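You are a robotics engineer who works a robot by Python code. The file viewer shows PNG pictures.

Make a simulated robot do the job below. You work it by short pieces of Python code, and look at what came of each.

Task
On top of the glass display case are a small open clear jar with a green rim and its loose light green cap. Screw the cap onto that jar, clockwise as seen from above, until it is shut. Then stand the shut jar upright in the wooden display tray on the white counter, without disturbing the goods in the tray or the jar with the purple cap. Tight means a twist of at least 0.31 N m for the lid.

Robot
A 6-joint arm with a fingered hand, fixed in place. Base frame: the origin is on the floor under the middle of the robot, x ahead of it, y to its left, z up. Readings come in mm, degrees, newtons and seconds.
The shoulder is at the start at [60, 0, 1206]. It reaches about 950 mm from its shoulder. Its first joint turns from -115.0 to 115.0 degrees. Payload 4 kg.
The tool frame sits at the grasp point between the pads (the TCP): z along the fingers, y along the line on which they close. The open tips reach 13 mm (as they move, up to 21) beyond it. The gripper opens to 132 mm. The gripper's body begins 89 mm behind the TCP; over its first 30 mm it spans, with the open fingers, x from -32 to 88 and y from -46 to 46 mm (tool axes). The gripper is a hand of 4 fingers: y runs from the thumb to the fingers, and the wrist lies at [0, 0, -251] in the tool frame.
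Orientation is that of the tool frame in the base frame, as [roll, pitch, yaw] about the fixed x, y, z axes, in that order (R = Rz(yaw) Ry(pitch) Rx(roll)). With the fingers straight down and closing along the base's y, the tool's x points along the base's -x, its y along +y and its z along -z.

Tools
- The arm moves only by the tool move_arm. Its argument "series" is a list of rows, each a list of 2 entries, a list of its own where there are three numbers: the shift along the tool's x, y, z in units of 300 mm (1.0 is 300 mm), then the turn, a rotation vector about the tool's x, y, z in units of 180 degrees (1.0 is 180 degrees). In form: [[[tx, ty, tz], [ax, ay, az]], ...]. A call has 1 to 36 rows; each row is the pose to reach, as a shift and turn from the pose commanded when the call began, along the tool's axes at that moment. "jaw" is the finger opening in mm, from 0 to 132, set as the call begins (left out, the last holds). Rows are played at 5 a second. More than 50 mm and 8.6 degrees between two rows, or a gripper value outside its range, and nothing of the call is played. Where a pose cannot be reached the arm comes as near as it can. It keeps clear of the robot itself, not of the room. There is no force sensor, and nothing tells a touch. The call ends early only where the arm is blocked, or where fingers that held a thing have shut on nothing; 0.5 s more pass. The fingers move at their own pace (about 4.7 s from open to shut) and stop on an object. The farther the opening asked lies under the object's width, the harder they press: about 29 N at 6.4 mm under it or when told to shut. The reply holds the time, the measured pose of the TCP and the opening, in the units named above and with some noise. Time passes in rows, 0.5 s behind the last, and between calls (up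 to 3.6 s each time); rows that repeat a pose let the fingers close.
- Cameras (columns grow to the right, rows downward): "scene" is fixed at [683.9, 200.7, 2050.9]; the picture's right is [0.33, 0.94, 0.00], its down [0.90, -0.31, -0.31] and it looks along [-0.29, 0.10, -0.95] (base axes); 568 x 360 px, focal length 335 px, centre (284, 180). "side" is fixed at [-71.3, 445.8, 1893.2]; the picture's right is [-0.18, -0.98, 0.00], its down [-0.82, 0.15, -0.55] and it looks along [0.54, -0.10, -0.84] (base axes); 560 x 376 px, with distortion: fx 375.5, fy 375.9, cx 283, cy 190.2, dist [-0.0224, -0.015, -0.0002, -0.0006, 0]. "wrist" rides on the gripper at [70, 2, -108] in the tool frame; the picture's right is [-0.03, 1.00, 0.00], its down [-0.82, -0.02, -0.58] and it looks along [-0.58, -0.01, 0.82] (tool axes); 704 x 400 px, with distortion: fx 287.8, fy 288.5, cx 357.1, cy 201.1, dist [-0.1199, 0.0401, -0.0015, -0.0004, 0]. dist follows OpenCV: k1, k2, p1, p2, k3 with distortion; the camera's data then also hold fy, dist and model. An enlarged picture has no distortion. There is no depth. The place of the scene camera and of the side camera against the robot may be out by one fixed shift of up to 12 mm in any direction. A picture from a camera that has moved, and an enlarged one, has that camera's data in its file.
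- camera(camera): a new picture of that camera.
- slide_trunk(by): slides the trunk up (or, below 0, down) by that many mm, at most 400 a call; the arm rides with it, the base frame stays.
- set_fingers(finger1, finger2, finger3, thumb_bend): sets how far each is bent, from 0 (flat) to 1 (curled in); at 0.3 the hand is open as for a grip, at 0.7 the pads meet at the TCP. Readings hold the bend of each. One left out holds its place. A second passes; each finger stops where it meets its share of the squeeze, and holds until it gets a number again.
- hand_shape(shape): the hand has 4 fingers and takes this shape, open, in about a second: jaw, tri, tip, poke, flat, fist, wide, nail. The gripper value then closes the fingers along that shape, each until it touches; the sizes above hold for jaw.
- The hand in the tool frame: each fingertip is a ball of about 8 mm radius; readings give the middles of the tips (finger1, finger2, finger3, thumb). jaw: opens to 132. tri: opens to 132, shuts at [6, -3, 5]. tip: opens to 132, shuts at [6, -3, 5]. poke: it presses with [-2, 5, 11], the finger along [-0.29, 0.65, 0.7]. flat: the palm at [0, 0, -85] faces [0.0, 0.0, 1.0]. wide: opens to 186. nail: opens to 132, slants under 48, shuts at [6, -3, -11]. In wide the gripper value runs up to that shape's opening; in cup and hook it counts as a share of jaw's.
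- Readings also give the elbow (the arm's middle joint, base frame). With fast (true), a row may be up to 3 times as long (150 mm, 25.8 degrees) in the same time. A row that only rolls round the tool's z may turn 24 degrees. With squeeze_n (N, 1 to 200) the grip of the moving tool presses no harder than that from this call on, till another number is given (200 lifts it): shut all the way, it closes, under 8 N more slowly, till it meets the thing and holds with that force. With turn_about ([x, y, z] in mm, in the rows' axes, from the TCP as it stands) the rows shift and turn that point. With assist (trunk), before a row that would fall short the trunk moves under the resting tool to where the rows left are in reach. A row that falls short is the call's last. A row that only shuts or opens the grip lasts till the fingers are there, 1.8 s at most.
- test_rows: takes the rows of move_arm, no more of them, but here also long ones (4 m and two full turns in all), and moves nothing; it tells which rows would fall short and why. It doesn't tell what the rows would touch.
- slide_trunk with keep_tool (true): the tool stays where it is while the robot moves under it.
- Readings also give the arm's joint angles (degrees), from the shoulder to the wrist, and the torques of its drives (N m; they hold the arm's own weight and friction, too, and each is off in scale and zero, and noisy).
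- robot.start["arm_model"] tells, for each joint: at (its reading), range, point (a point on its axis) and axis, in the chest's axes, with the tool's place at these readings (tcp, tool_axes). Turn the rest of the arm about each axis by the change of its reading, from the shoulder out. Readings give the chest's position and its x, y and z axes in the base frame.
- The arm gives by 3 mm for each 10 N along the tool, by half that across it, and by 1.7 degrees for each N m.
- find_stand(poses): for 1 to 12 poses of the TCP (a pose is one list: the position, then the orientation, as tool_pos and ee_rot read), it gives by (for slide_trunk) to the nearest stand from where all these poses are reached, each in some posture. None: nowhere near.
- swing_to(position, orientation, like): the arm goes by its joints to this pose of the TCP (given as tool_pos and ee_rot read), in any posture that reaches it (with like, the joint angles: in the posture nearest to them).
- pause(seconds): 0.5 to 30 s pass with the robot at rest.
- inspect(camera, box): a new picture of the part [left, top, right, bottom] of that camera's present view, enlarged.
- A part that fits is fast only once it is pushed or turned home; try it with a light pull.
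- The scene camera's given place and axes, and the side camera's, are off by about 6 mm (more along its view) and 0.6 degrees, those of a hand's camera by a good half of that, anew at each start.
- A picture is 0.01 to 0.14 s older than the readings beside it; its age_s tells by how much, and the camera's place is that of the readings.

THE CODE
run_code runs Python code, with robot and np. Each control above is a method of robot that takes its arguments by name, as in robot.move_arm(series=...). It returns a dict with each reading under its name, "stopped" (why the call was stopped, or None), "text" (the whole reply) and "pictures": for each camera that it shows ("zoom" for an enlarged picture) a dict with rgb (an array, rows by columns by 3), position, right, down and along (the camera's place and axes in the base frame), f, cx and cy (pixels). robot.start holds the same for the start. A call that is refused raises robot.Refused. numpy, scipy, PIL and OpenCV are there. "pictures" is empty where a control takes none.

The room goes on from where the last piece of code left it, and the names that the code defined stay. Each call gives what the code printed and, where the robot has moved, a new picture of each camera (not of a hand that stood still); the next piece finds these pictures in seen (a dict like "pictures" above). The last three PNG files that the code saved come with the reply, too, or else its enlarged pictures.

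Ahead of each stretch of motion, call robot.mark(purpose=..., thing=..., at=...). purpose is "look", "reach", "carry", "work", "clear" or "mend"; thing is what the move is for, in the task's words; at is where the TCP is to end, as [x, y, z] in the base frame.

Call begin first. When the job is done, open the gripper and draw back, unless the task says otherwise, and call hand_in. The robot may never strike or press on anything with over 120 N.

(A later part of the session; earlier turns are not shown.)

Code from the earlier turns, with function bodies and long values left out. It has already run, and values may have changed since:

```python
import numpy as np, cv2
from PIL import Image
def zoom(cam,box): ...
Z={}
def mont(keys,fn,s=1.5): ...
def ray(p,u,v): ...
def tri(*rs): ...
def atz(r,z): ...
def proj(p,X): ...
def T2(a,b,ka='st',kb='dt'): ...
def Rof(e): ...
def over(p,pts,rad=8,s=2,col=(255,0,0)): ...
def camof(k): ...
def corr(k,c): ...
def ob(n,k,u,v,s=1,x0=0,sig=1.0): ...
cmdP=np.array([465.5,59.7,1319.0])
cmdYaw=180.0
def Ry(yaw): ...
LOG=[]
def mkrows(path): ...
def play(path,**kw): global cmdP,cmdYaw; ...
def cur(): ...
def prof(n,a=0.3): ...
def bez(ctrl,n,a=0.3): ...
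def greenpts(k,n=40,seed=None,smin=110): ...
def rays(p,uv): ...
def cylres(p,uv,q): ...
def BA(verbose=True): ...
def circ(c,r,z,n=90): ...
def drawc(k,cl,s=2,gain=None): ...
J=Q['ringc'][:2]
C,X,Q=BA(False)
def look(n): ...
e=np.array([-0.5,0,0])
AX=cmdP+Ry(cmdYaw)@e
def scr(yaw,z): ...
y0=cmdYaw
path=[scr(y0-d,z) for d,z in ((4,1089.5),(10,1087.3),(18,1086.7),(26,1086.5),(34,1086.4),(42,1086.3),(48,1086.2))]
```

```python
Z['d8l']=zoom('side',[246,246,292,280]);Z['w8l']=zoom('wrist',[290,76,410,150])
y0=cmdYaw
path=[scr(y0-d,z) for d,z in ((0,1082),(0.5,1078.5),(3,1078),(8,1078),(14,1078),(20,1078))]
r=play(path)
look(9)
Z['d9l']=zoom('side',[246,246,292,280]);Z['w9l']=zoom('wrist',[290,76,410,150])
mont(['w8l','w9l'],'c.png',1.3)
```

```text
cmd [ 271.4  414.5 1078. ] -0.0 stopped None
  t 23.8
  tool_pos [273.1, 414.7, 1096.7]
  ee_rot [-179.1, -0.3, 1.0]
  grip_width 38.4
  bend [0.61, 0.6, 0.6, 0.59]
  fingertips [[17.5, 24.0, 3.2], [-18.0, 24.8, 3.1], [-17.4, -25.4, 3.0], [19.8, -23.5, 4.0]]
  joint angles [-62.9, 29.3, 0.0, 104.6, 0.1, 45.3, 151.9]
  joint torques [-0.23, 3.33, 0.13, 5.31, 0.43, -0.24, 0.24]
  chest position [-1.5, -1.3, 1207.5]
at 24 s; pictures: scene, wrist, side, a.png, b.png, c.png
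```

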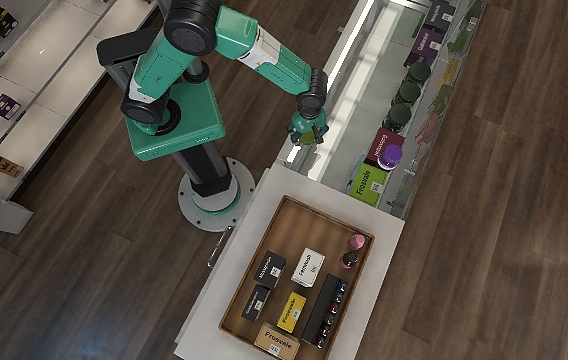

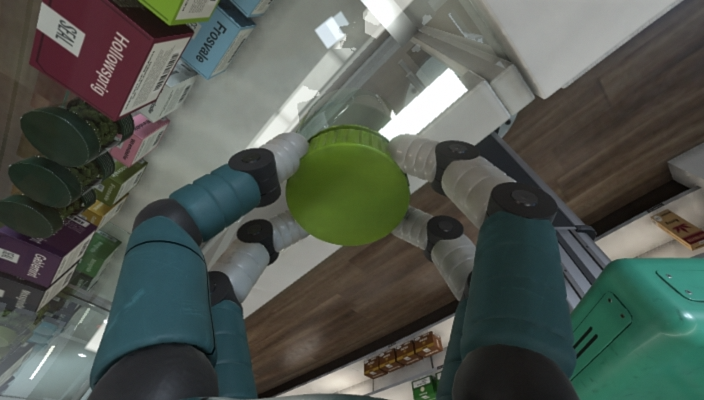

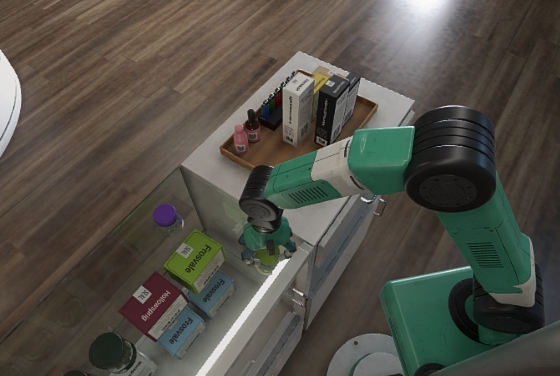

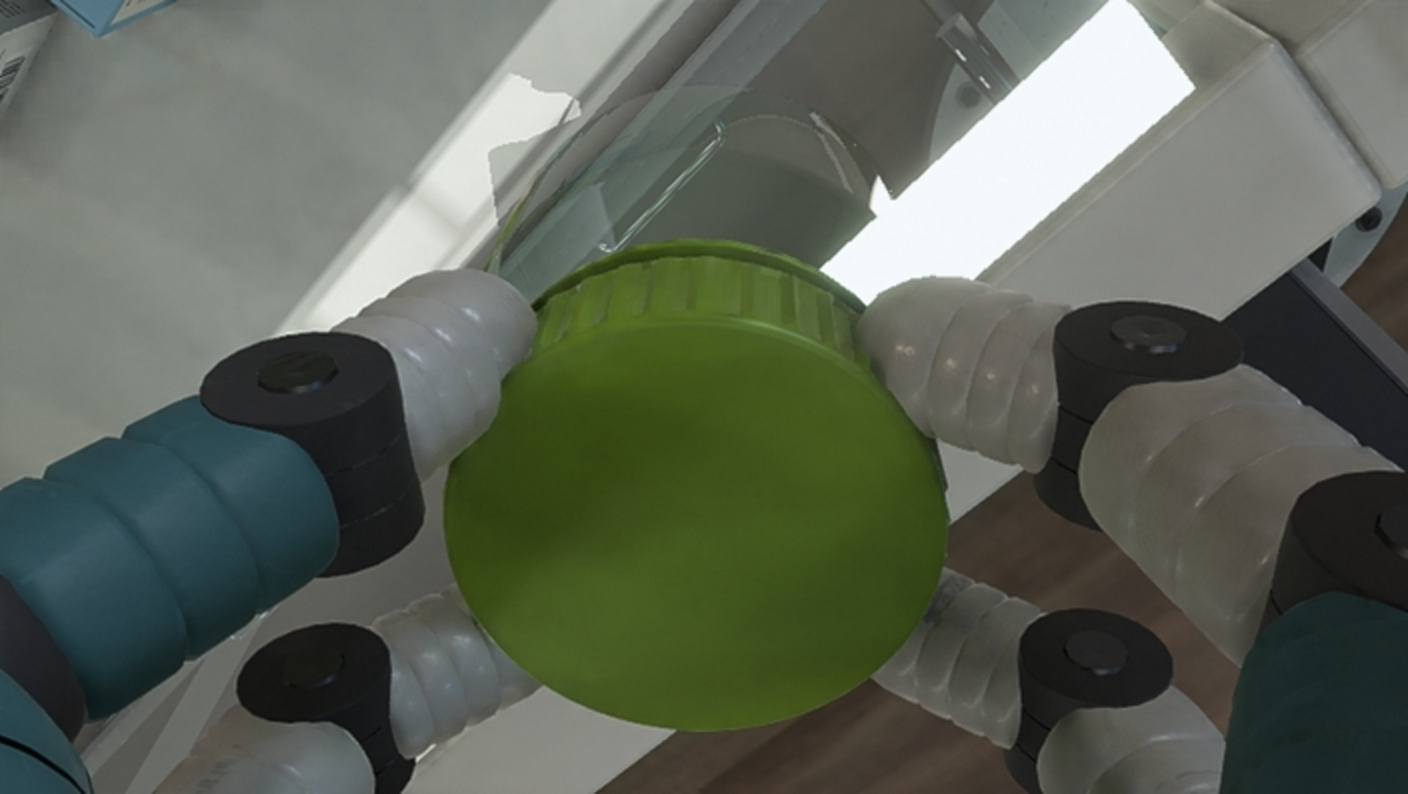

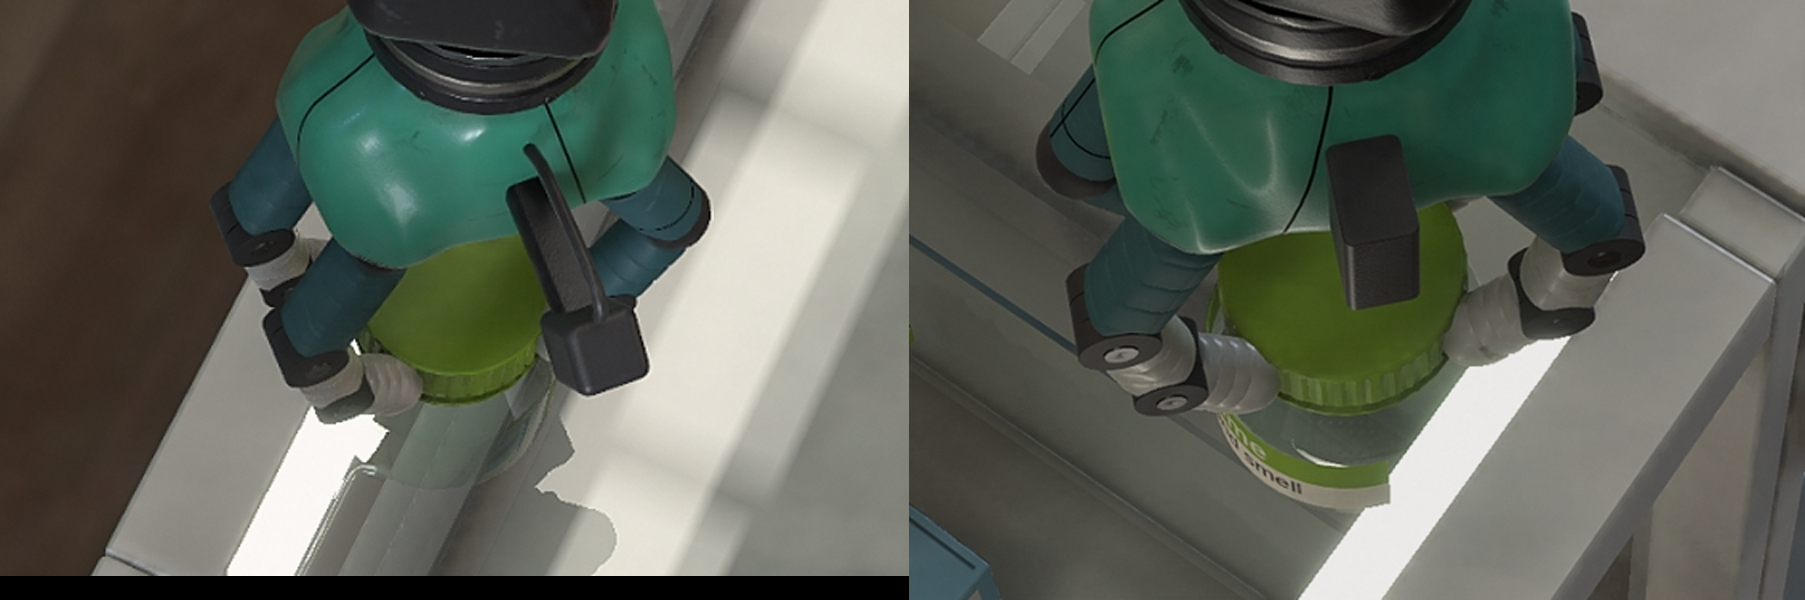

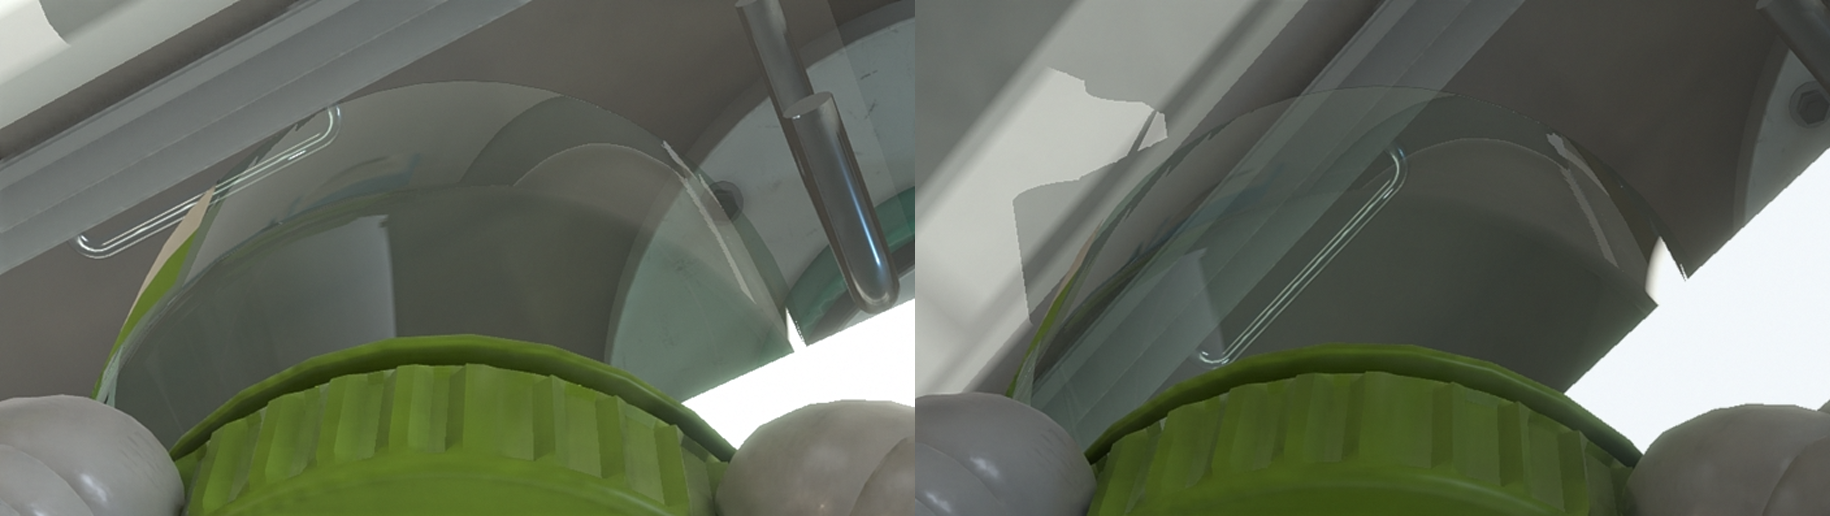

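```python
print(LOG[-1][2]['text']);print();print(LOG[-2][2]['text'])
mont(['d8l','d9l'],'a.png',1.6)
def unwrap(k,c,r,z0,z1,a0,a1,sc=8,sz=8):
    p=corr(k,C);a=np.radians(np.arange(a0,a1,1/sc));z=np.arange(z1,z0,-1/sz)
    A,ZZ=np.meshgrid(a,z);P=np.stack([c[0]+r*np.cos(A),c[1]+r*np.sin(A),ZZ],-1).reshape(-1,3)
    uv=(proj(p,P)-0.5).reshape(len(z),len(a),2).astype(np.float32)
    return cv2.remap(p['rgb'],uv[...,0],uv[...,1],cv2.INTER_CUBIC)
ims=[unwrap(k,c,31.2,1035,1068,110,230,12,5) for k,c in (('dj',J),('d6',J),('d7',J),('d8l',J+[0.8,0.8]),('d9l',J+[1,0.3]))]
Image.fromarray(np.vstack(ims)).save('b.png')
ims=[cv2.resize(Z[k]['rgb'][105:185,250:450],None,fx=6,fy=3,interpolation=cv2.INTER_CUBIC) for k in ('w5','w7','w8','w9')]
Image.fromarray(np.vstack(ims)).save('c.png')
```

```text
t: 23.8
tool_pos: [273.1, 414.7, 1096.7]
ee_rot: [-179.1, -0.3, 1.0]
grip_width: 38.4
shape: jaw
bend: [0.61, 0.6, 0.6, 0.59]
fingertips: [[17.5, 24.0, 3.2], [-18.0, 24.8, 3.1], [-17.4, -25.4, 3.0], [19.8, -23.5, 4.0]]
joint angles: [-62.9, 29.3, 0.0, 104.6, 0.1, 45.3, 151.9]
joint torques: [-0.23, 3.33, 0.13, 5.31, 0.43, -0.24, 0.24]
elbow: [160.5, 198.6, 1523.7]
joints allow a turn about the tool's z of: [20.0, -320.0]
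trunk travel left (down, up): [-913.0, 77.0]
chest position: [-1.5, -1.3, 1207.5]
chest axes: [[1.0, 0.0, 0.0013], [0.0, 1.0, 0.0023], [-0.0013, -0.0023, 1.0]]

t: 22.3
tool_pos: [272.6, 416.0, 1099.1]
ee_rot: [-179.8, -0.3, 20.4]
grip_width: 37.6
shape: jaw
bend: [0.61, 0.6, 0.6, 0.59]
fingertips: [[17.7, 25.9, 4.2], [-18.1, 26.0, 3.4], [-18.1, -25.1, 3.8], [19.8, -23.5, 4.0]]
joint angles: [-62.9, 29.3, 0.0, 104.1, 0.0, 46.3, 132.5]
joint torques: [-0.53, -4.41, -0.06, 1.54, 0.38, -0.05, 0.2]
elbow: [160.5, 198.6, 1523.7]
joints allow a turn about the tool's z of: [40.0, -300.0]
trunk travel left (down, up): [-913.0, 77.0]
chest position: [-1.7, -1.8, 1207.1]
chest axes: [[1.0, 0.0, 0.0008], [0.0, 1.0, 0.0014], [-0.0008, -0.0014, 1.0]]
at 24 s; pictures: a.png, b.png, c.png
```

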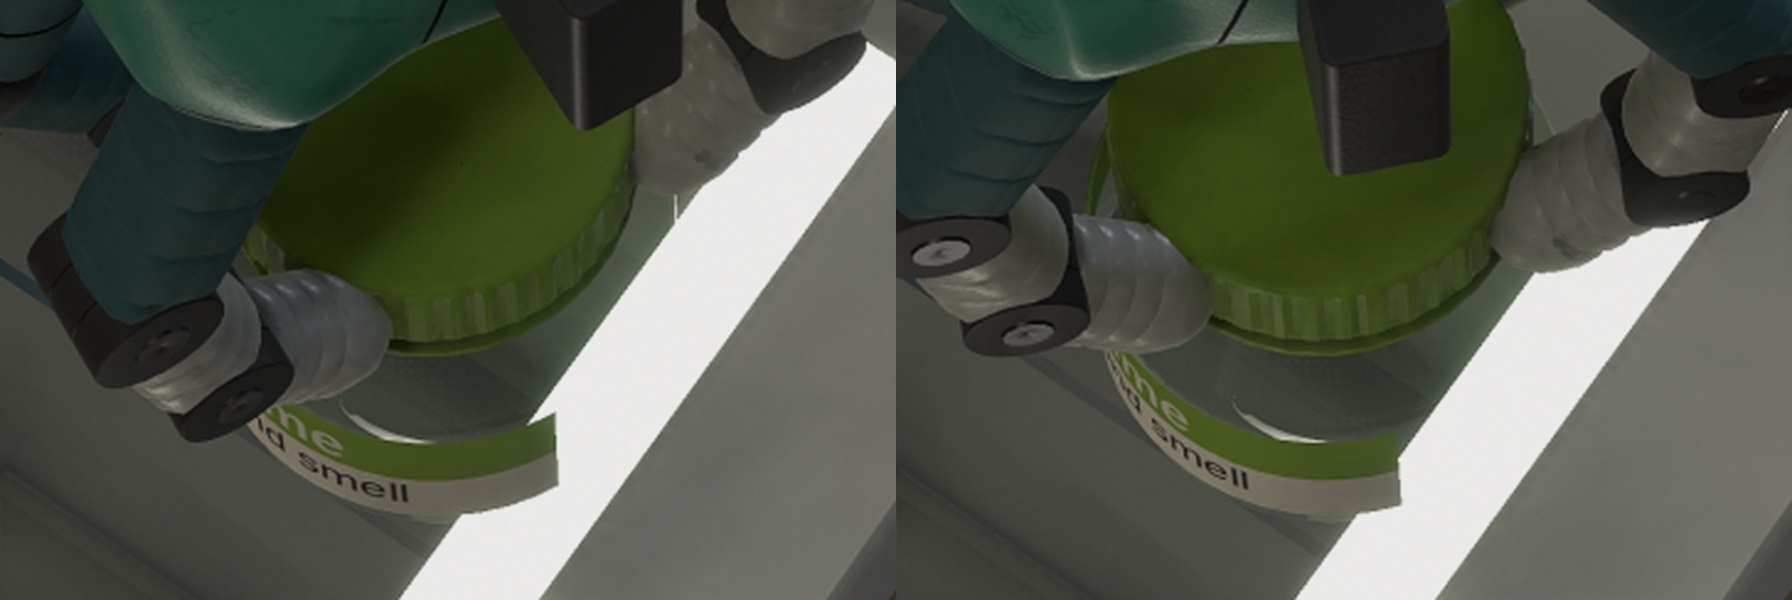

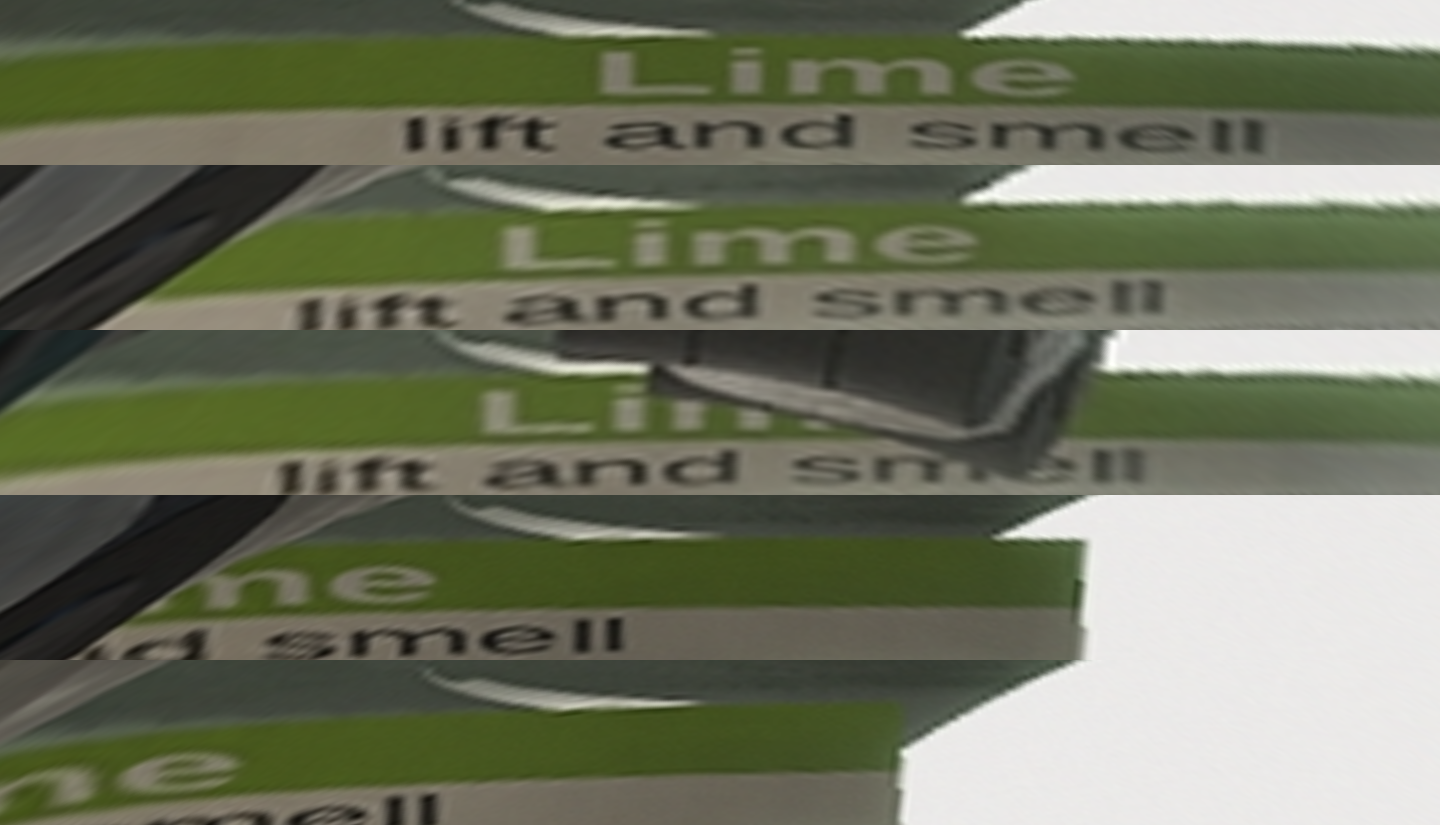

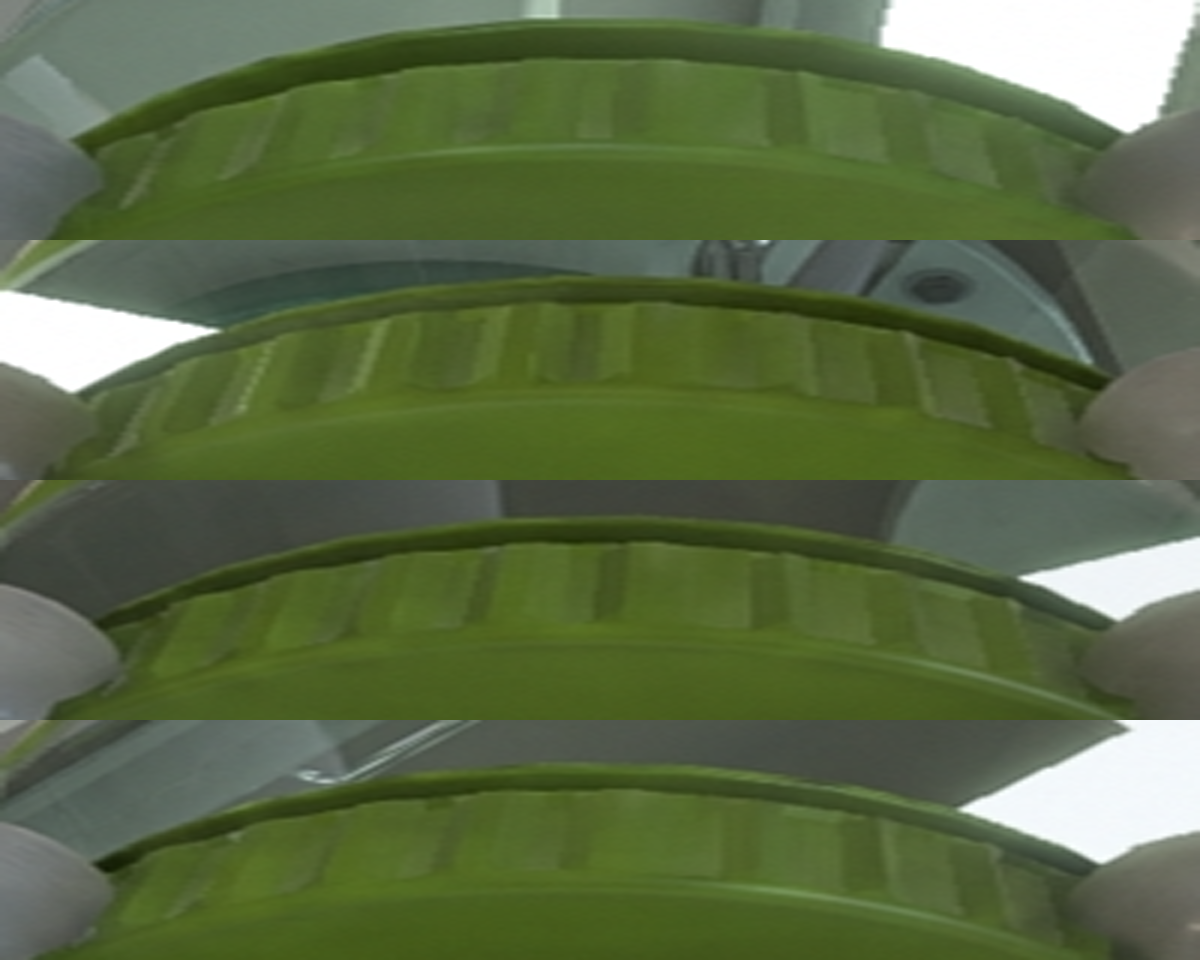

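```python
y0=cmdYaw
path=[scr(y0-d,z) for d,z in ((0,1074.5),(1,1071.5),(4,1071),(8,1071),(12,1071))]
r=play(path)
look(10)
Z['d10l']=zoom('side',[246,246,292,280]);Z['w10l']=zoom('wrist',[290,76,410,150])
ims=[unwrap(k,c,31.2,1035,1068,110,210,12,5) for k,c in (('d8l',J+[0.8,0.8]),('d9l',J+[1,0.3]),('d10l',J+[1,0.3]))]
ims+=[cv2.resize(Z[k]['rgb'][105:185,250:450],None,fx=6,fy=3,interpolation=cv2.INTER_CUBIC) for k in ('w9','w10')]
Image.fromarray(np.vstack([i[:,:1200] for i in ims])).save('c.png')
```

```text
cmd [ 271.4  414.4 1071. ] -12.0 stopped None
  t 25.1
  tool_pos [271.9, 415.4, 1095.0]
  ee_rot [-178.9, -0.6, -11.2]
  grip_width 39.0
  bend [0.62, 0.61, 0.6, 0.59]
  fingertips [[18.0, 24.4, 1.9], [-18.0, 24.8, 3.1], [-18.1, -26.5, 2.8], [19.8, -23.5, 4.0]]
  joint angles [-63.0, 29.4, 0.0, 104.8, -0.3, 44.6, 164.5]
  joint torques [-0.51, 8.07, 0.21, 7.42, 0.44, -0.23, 0.43]
  chest position [-2.9, -3.5, 1207.2]
at 25 s; pictures: scene, wrist, side, a.png, b.png, c.png
```

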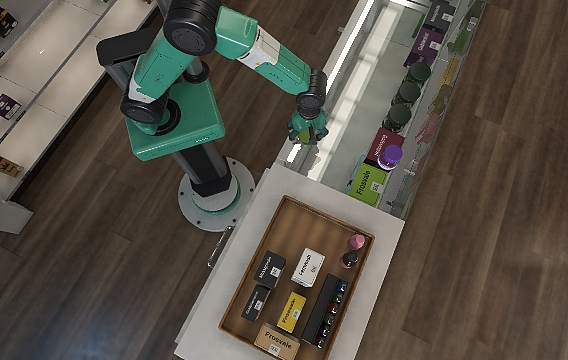

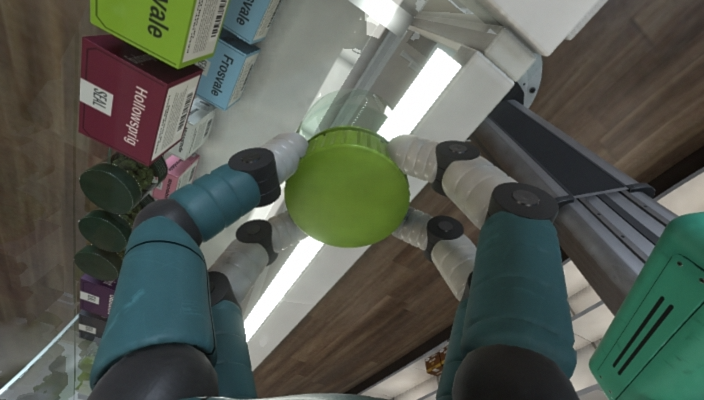

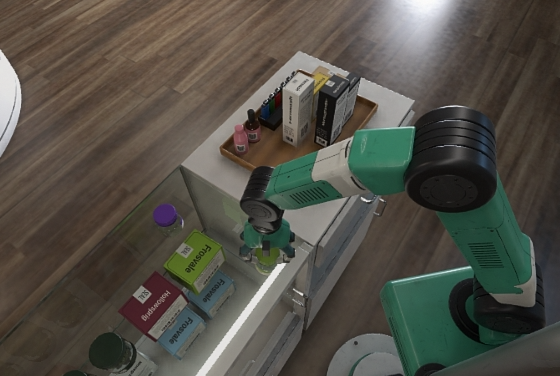

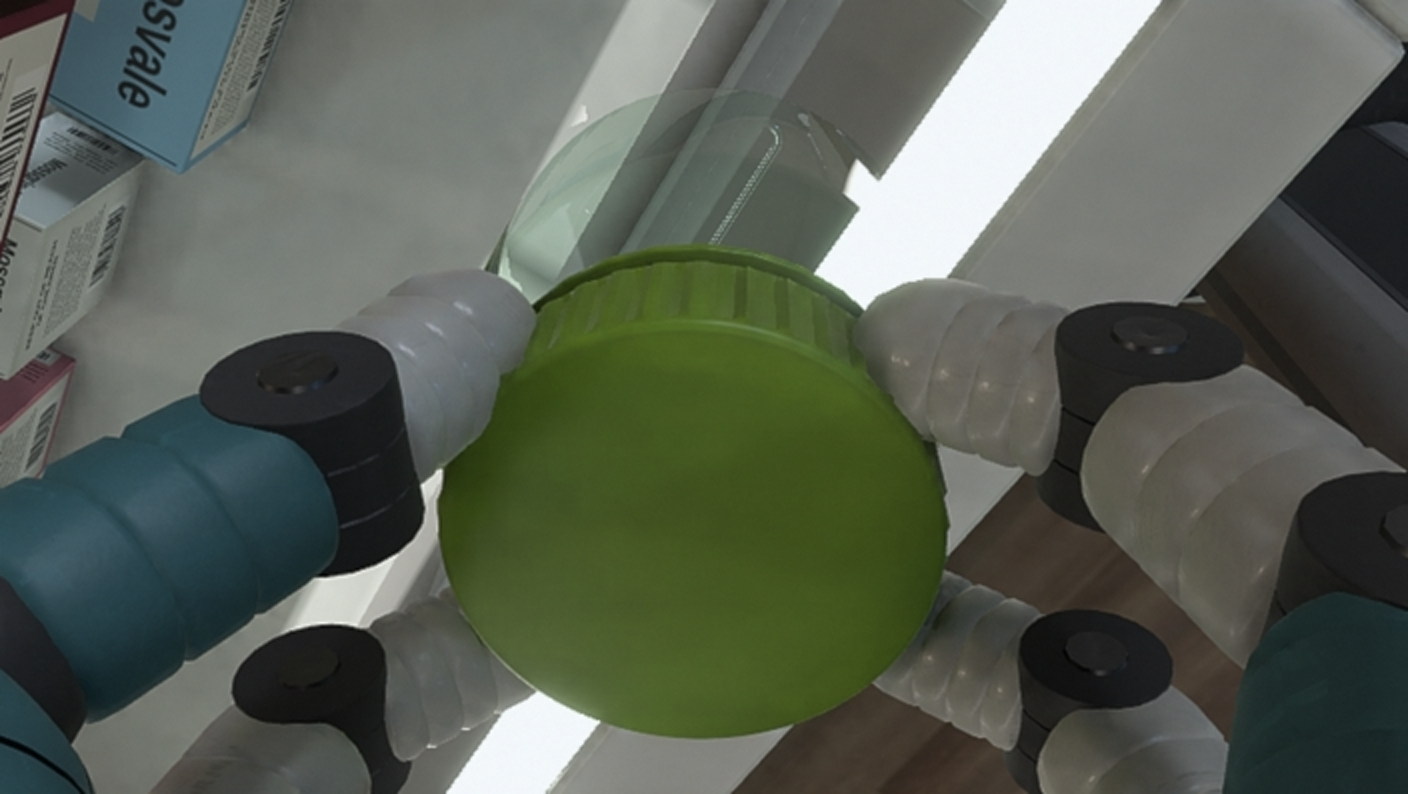

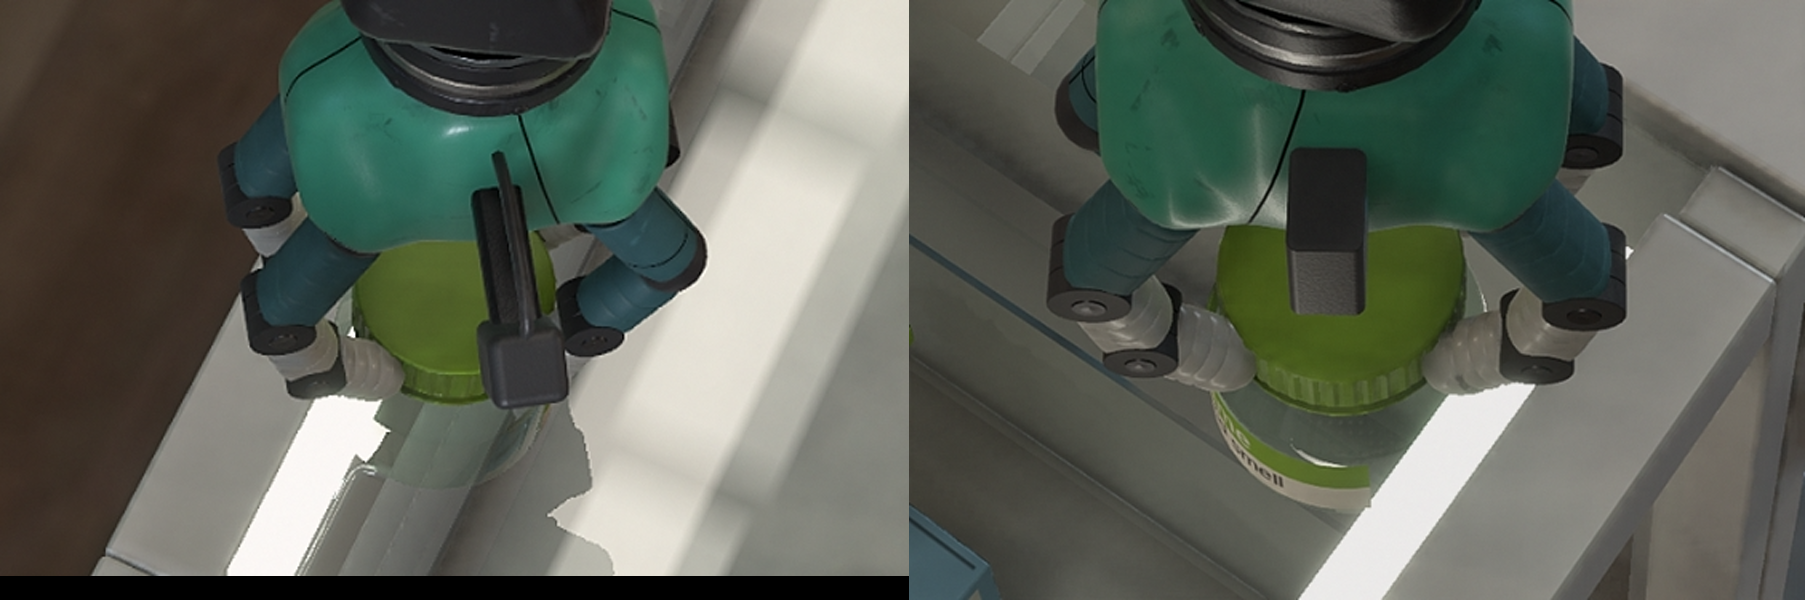

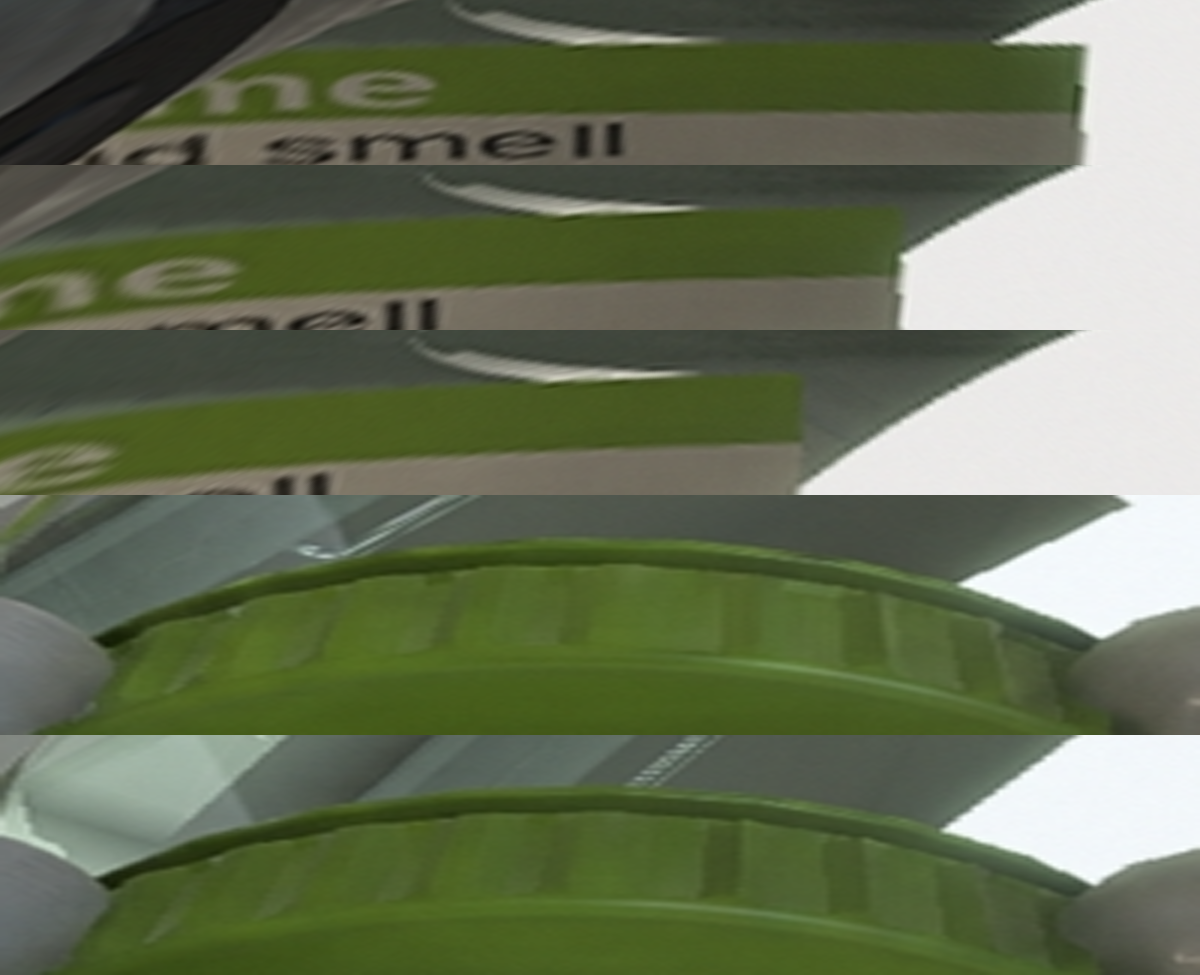

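```python
U=np.array([1,1])/2**.5;V=np.array([1,-1])/2**.5;T0=X['trN'][:2]
G=T0+62*U+62*V;print(G,X['trN'],X['ferB'],X['mosB'],X['ferT1'])
c=cur()
path=bez([[c[0],c[1],1140,-12],[c[0],c[1],1185,-12],[330,385,1190,10],[G[0],G[1],1205,47],[G[0],G[1],1114,45]],17,0.3)
for p in path:
    R=Ry(p[3]);pts=[p[:3]+R@np.array(t) for t in ([92,15,0],[92,-15,0],[30,70,0],[30,-70,0],[-30,70,0],[-30,-70,0])]
    print(p.round(1),'v',round((p[:2]-T0)@V),'jar bottom',round(p[2]-66),'box gap',round(min(np.linalg.norm(q[:2]-X[b][:2]) for q in pts for b in ('ferT1','ferT2','mosT2','mosT3'))))
print(robot.test_rows(series=mkrows(path))['text'])
```

```text
[512.46978098 290.78665965] [ 424.78854011  290.78665965 1056.98683092] [ 605.61739451  277.22426356 1038.8195061 ] [ 580.03174905  188.45514228 1040.70823272] [ 607.88877706  276.53916822 1236.89487194]
max step 28.7 5.3
[ 271.4  414.4 1077.   -12. ] v -196 jar bottom 1011 box gap 270
[ 271.6  414.3 1094.4  -11.9] v -196 jar bottom 1028 box gap 270
[ 274.   413.1 1120.9  -11.1] v -193 jar bottom 1055 box gap 268
[ 284.   408.  1147.2   -8. ] v -182 jar bottom 1081 box gap 257
[ 301.2  399.3 1163.6   -3.1] v -164 jar bottom 1098 box gap 239
[ 320.8  389.3 1172.9    2.2] v -143 jar bottom 1107 box gap 219
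[ 341.4  378.7 1178.2    7.5] v -121 jar bottom 1112 box gap 200
[ 362.7  367.8 1181.1   12.8] v -98 jar bottom 1115 box gap 181
[ 384.4  356.7 1182.    18.1] v -75 jar bottom 1116 box gap 162
[ 406.6  345.3 1181.2   23.3] v -51 jar bottom 1115 box gap 144
[ 429.1  333.7 1178.6   28.4] v -27 jar bottom 1113 box gap 120
[ 451.9  322.  1173.5   33.4] v -3 jar bottom 1108 box gap 93
[ 474.3  310.4 1165.3   38.1] v 21 jar bottom 1099 box gap 67
[ 494.1  300.3 1152.8   42. ] v 42 jar bottom 1087 box gap 45
[ 507.5  293.3 1135.8   44.5] v 57 jar bottom 1070 box gap 32
[ 512.2  291.  1119.9   45.1] v 62 jar bottom 1054 box gap 29
[ 512.5  290.8 1114.    45. ] v 62 jar bottom 1048 box gap 28
every row is in reach
fingertips at the last pose, as now bent (base frame): [[542.0, 287.0, 1113.0], [518.0, 260.0, 1112.0], [482.0, 297.0, 1112.0], [510.0, 322.0, 1111.0]]
at 25 s; pictures: scene, wrist, side
```

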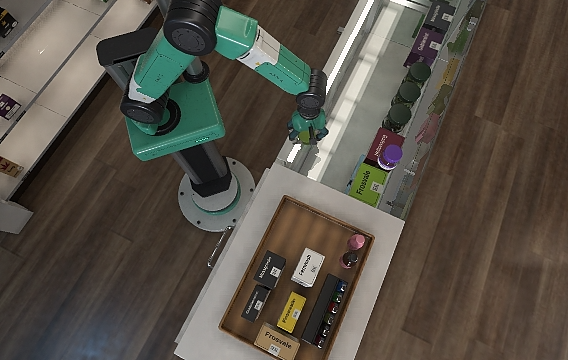

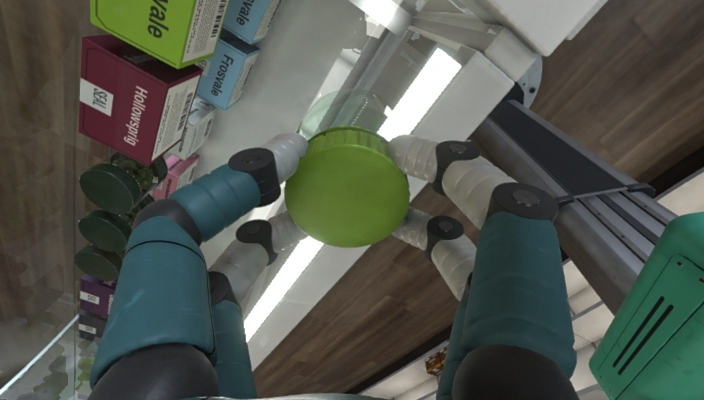

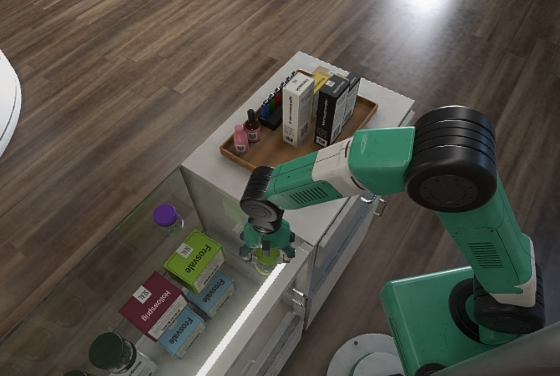

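```python
path=bez([[c[0],c[1],1140,-12],[c[0],c[1],1180,-12],[330,385,1180,10],[G[0],G[1],1200,47],[G[0]-1,G[1],1113,45]],19,0.35)
robot.mark(purpose='carry',thing='shut jar with the green cap',at=[512,291,1104])
r=play(path)
def look2(n):
    Z['w%d'%n]=zoom('wrist',[240,70,460,260])
    u=proj(corr('st',C)|{'f':334.9,'cx':284,'cy':180},[G[0],G[1],1085])[0]
    Z['s%d'%n]=zoom('scene',[int(u[0]-45),int(u[1]-32),int(u[0]+45),int(u[1]+32)])
    u=proj(corr('dt',C)|{'f':375.5,'cx':283,'cy':190.2},[G[0],G[1],1075])[0]
    Z['d%d'%n]=zoom('side',[int(u[0]-40),int(u[1]-32),int(u[0]+40),int(u[1]+32)])
    mont(['w%d'%n],'a.png',2);mont(['s%d'%n,'d%d'%n],'b.png',1.6)
look2(11)
```

```text
max step 24.7 5.0
cmd [ 511.5  290.8 1113. ] 45.0 stopped None
  t 29.6
  tool_pos [510.9, 290.5, 1114.0]
  ee_rot [-179.9, 0.1, 45.0]
  grip_width 38.2
  bend [0.61, 0.6, 0.6, 0.59]
  fingertips [[17.4, 23.9, 2.5], [-17.6, 25.0, 3.9], [-18.1, -26.5, 2.8], [20.3, -23.0, 4.1]]
  joint angles [-32.8, 37.1, 0.0, 85.5, 0.1, 57.5, 77.8]
  joint torques [0.1, -20.22, 0.12, -6.17, 0.0, -0.03, -0.09]
  chest position [-1.3, 0.5, 1206.5]
at 30 s; pictures: scene, wrist, side, a.png, b.png
```

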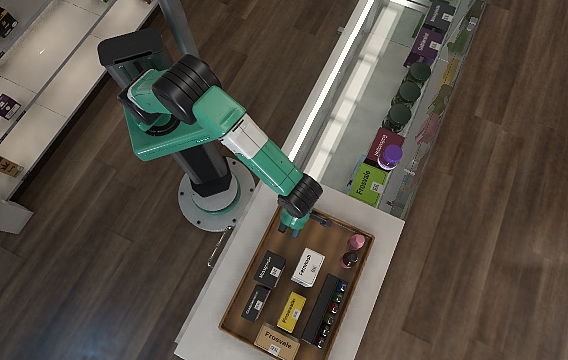

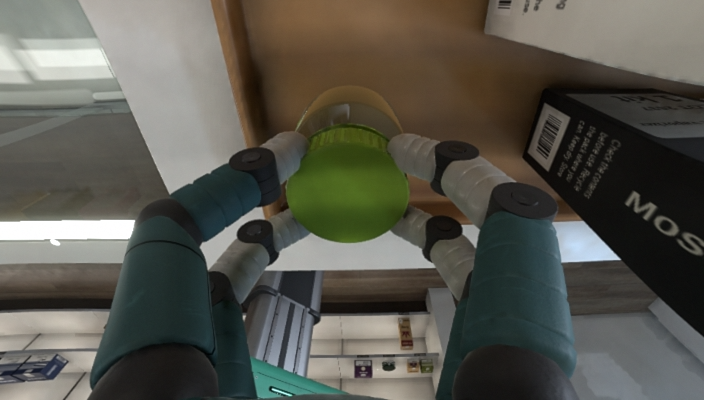

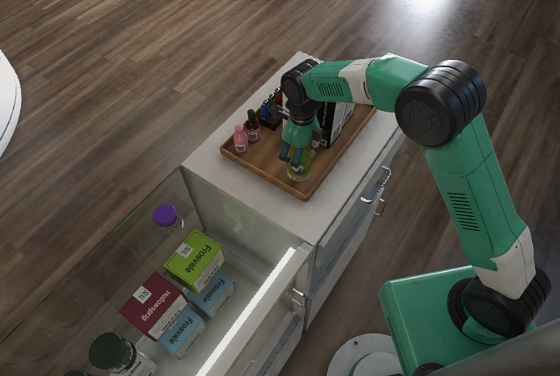

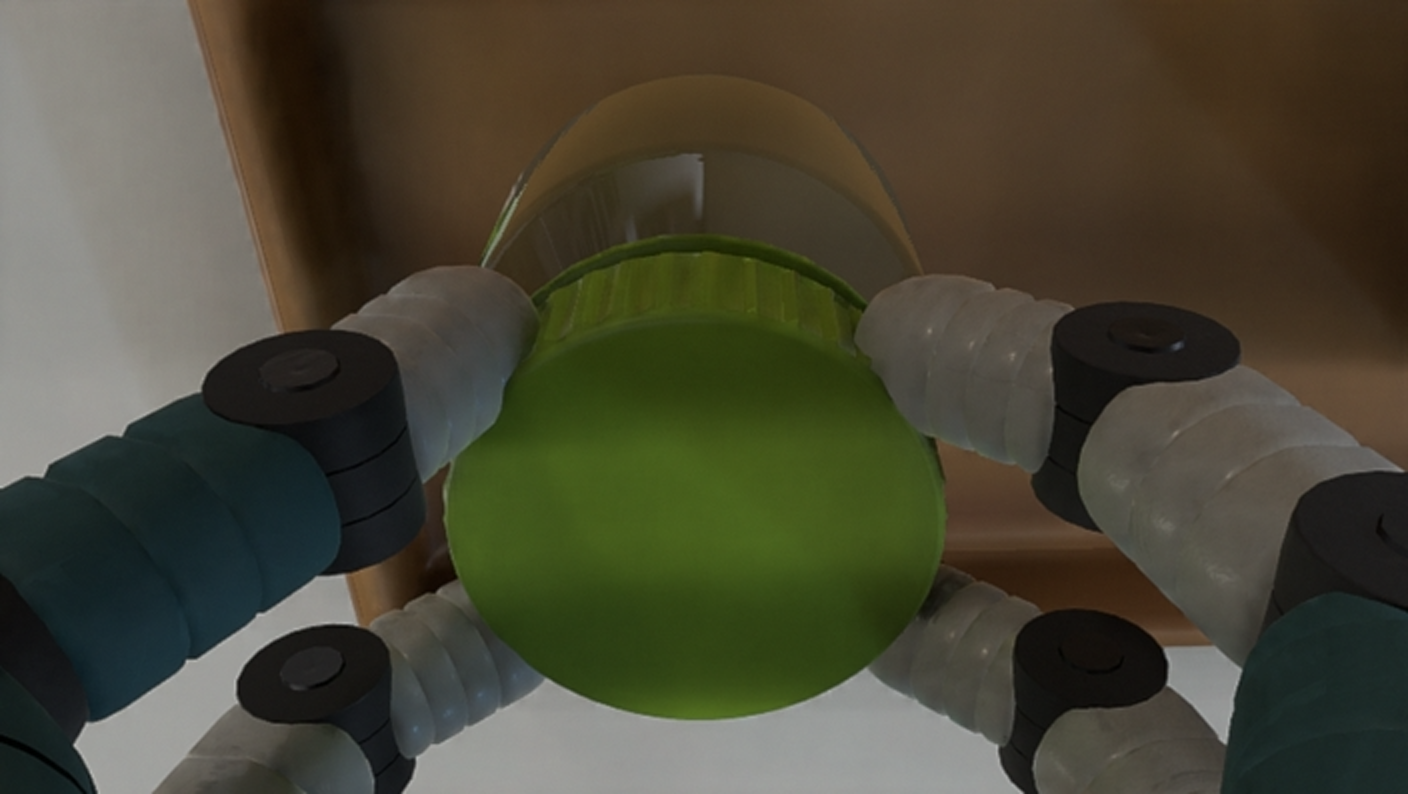

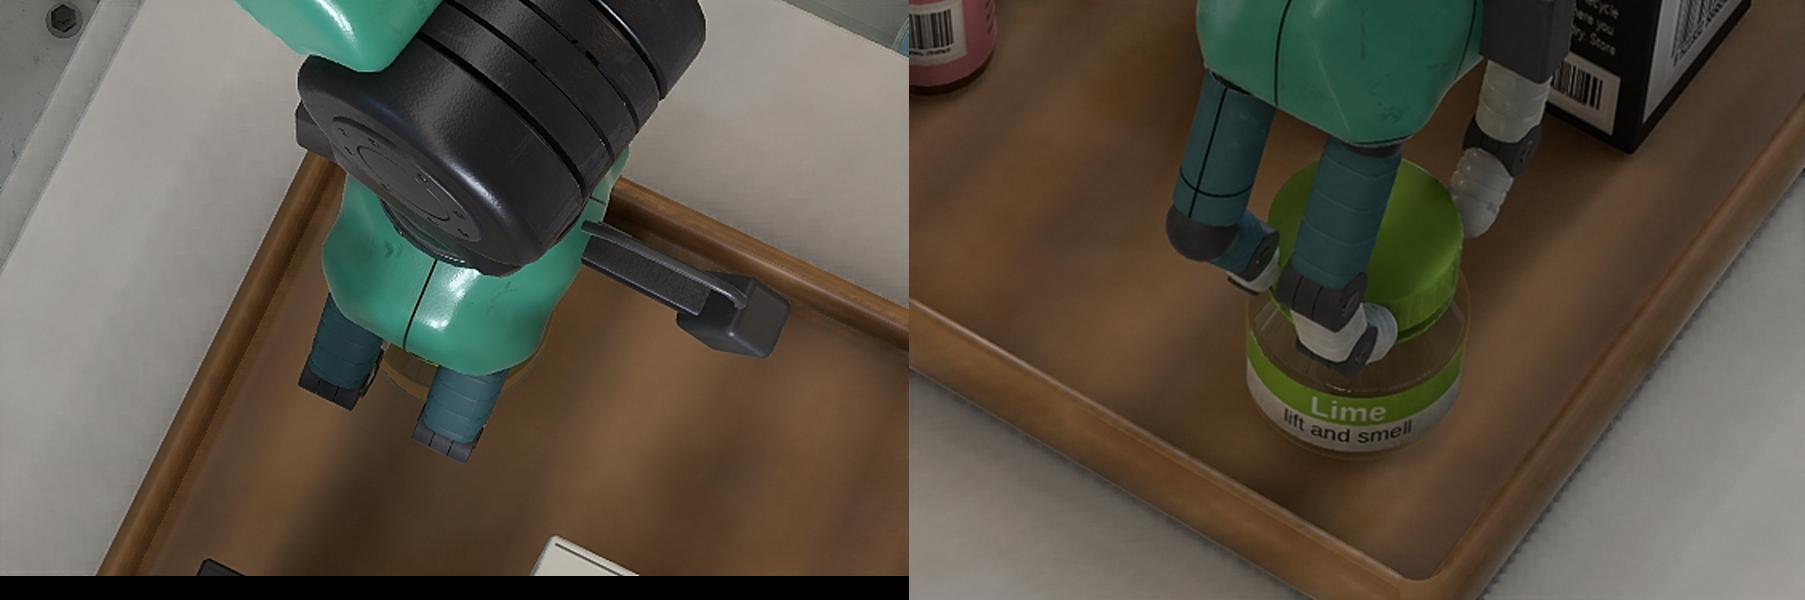

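```python
c=cur()
r=play([[c[0],c[1],z,45] for z in (1109.5,1106.5,1104.3)])
look2(12)
```

```text
cmd [ 511.5  290.8 1104.3] 45.0 stopped None
  t 30.6
  tool_pos [512.4, 290.9, 1106.1]
  ee_rot [-179.9, 0.1, 45.0]
  grip_width 38.2
  bend [0.61, 0.6, 0.6, 0.59]
  fingertips [[17.4, 23.9, 2.5], [-17.6, 25.0, 3.9], [-18.1, -26.5, 2.8], [20.3, -23.0, 4.1]]
  joint angles [-32.8, 37.6, 0.0, 85.9, 0.1, 56.5, 77.8]
  joint torques [-0.49, -18.1, -0.04, -4.85, -0.16, -0.06, -0.01]
  chest position [-1.6, 0.4, 1206.6]
at 31 s; pictures: scene, wrist, side, a.png, b.png
```

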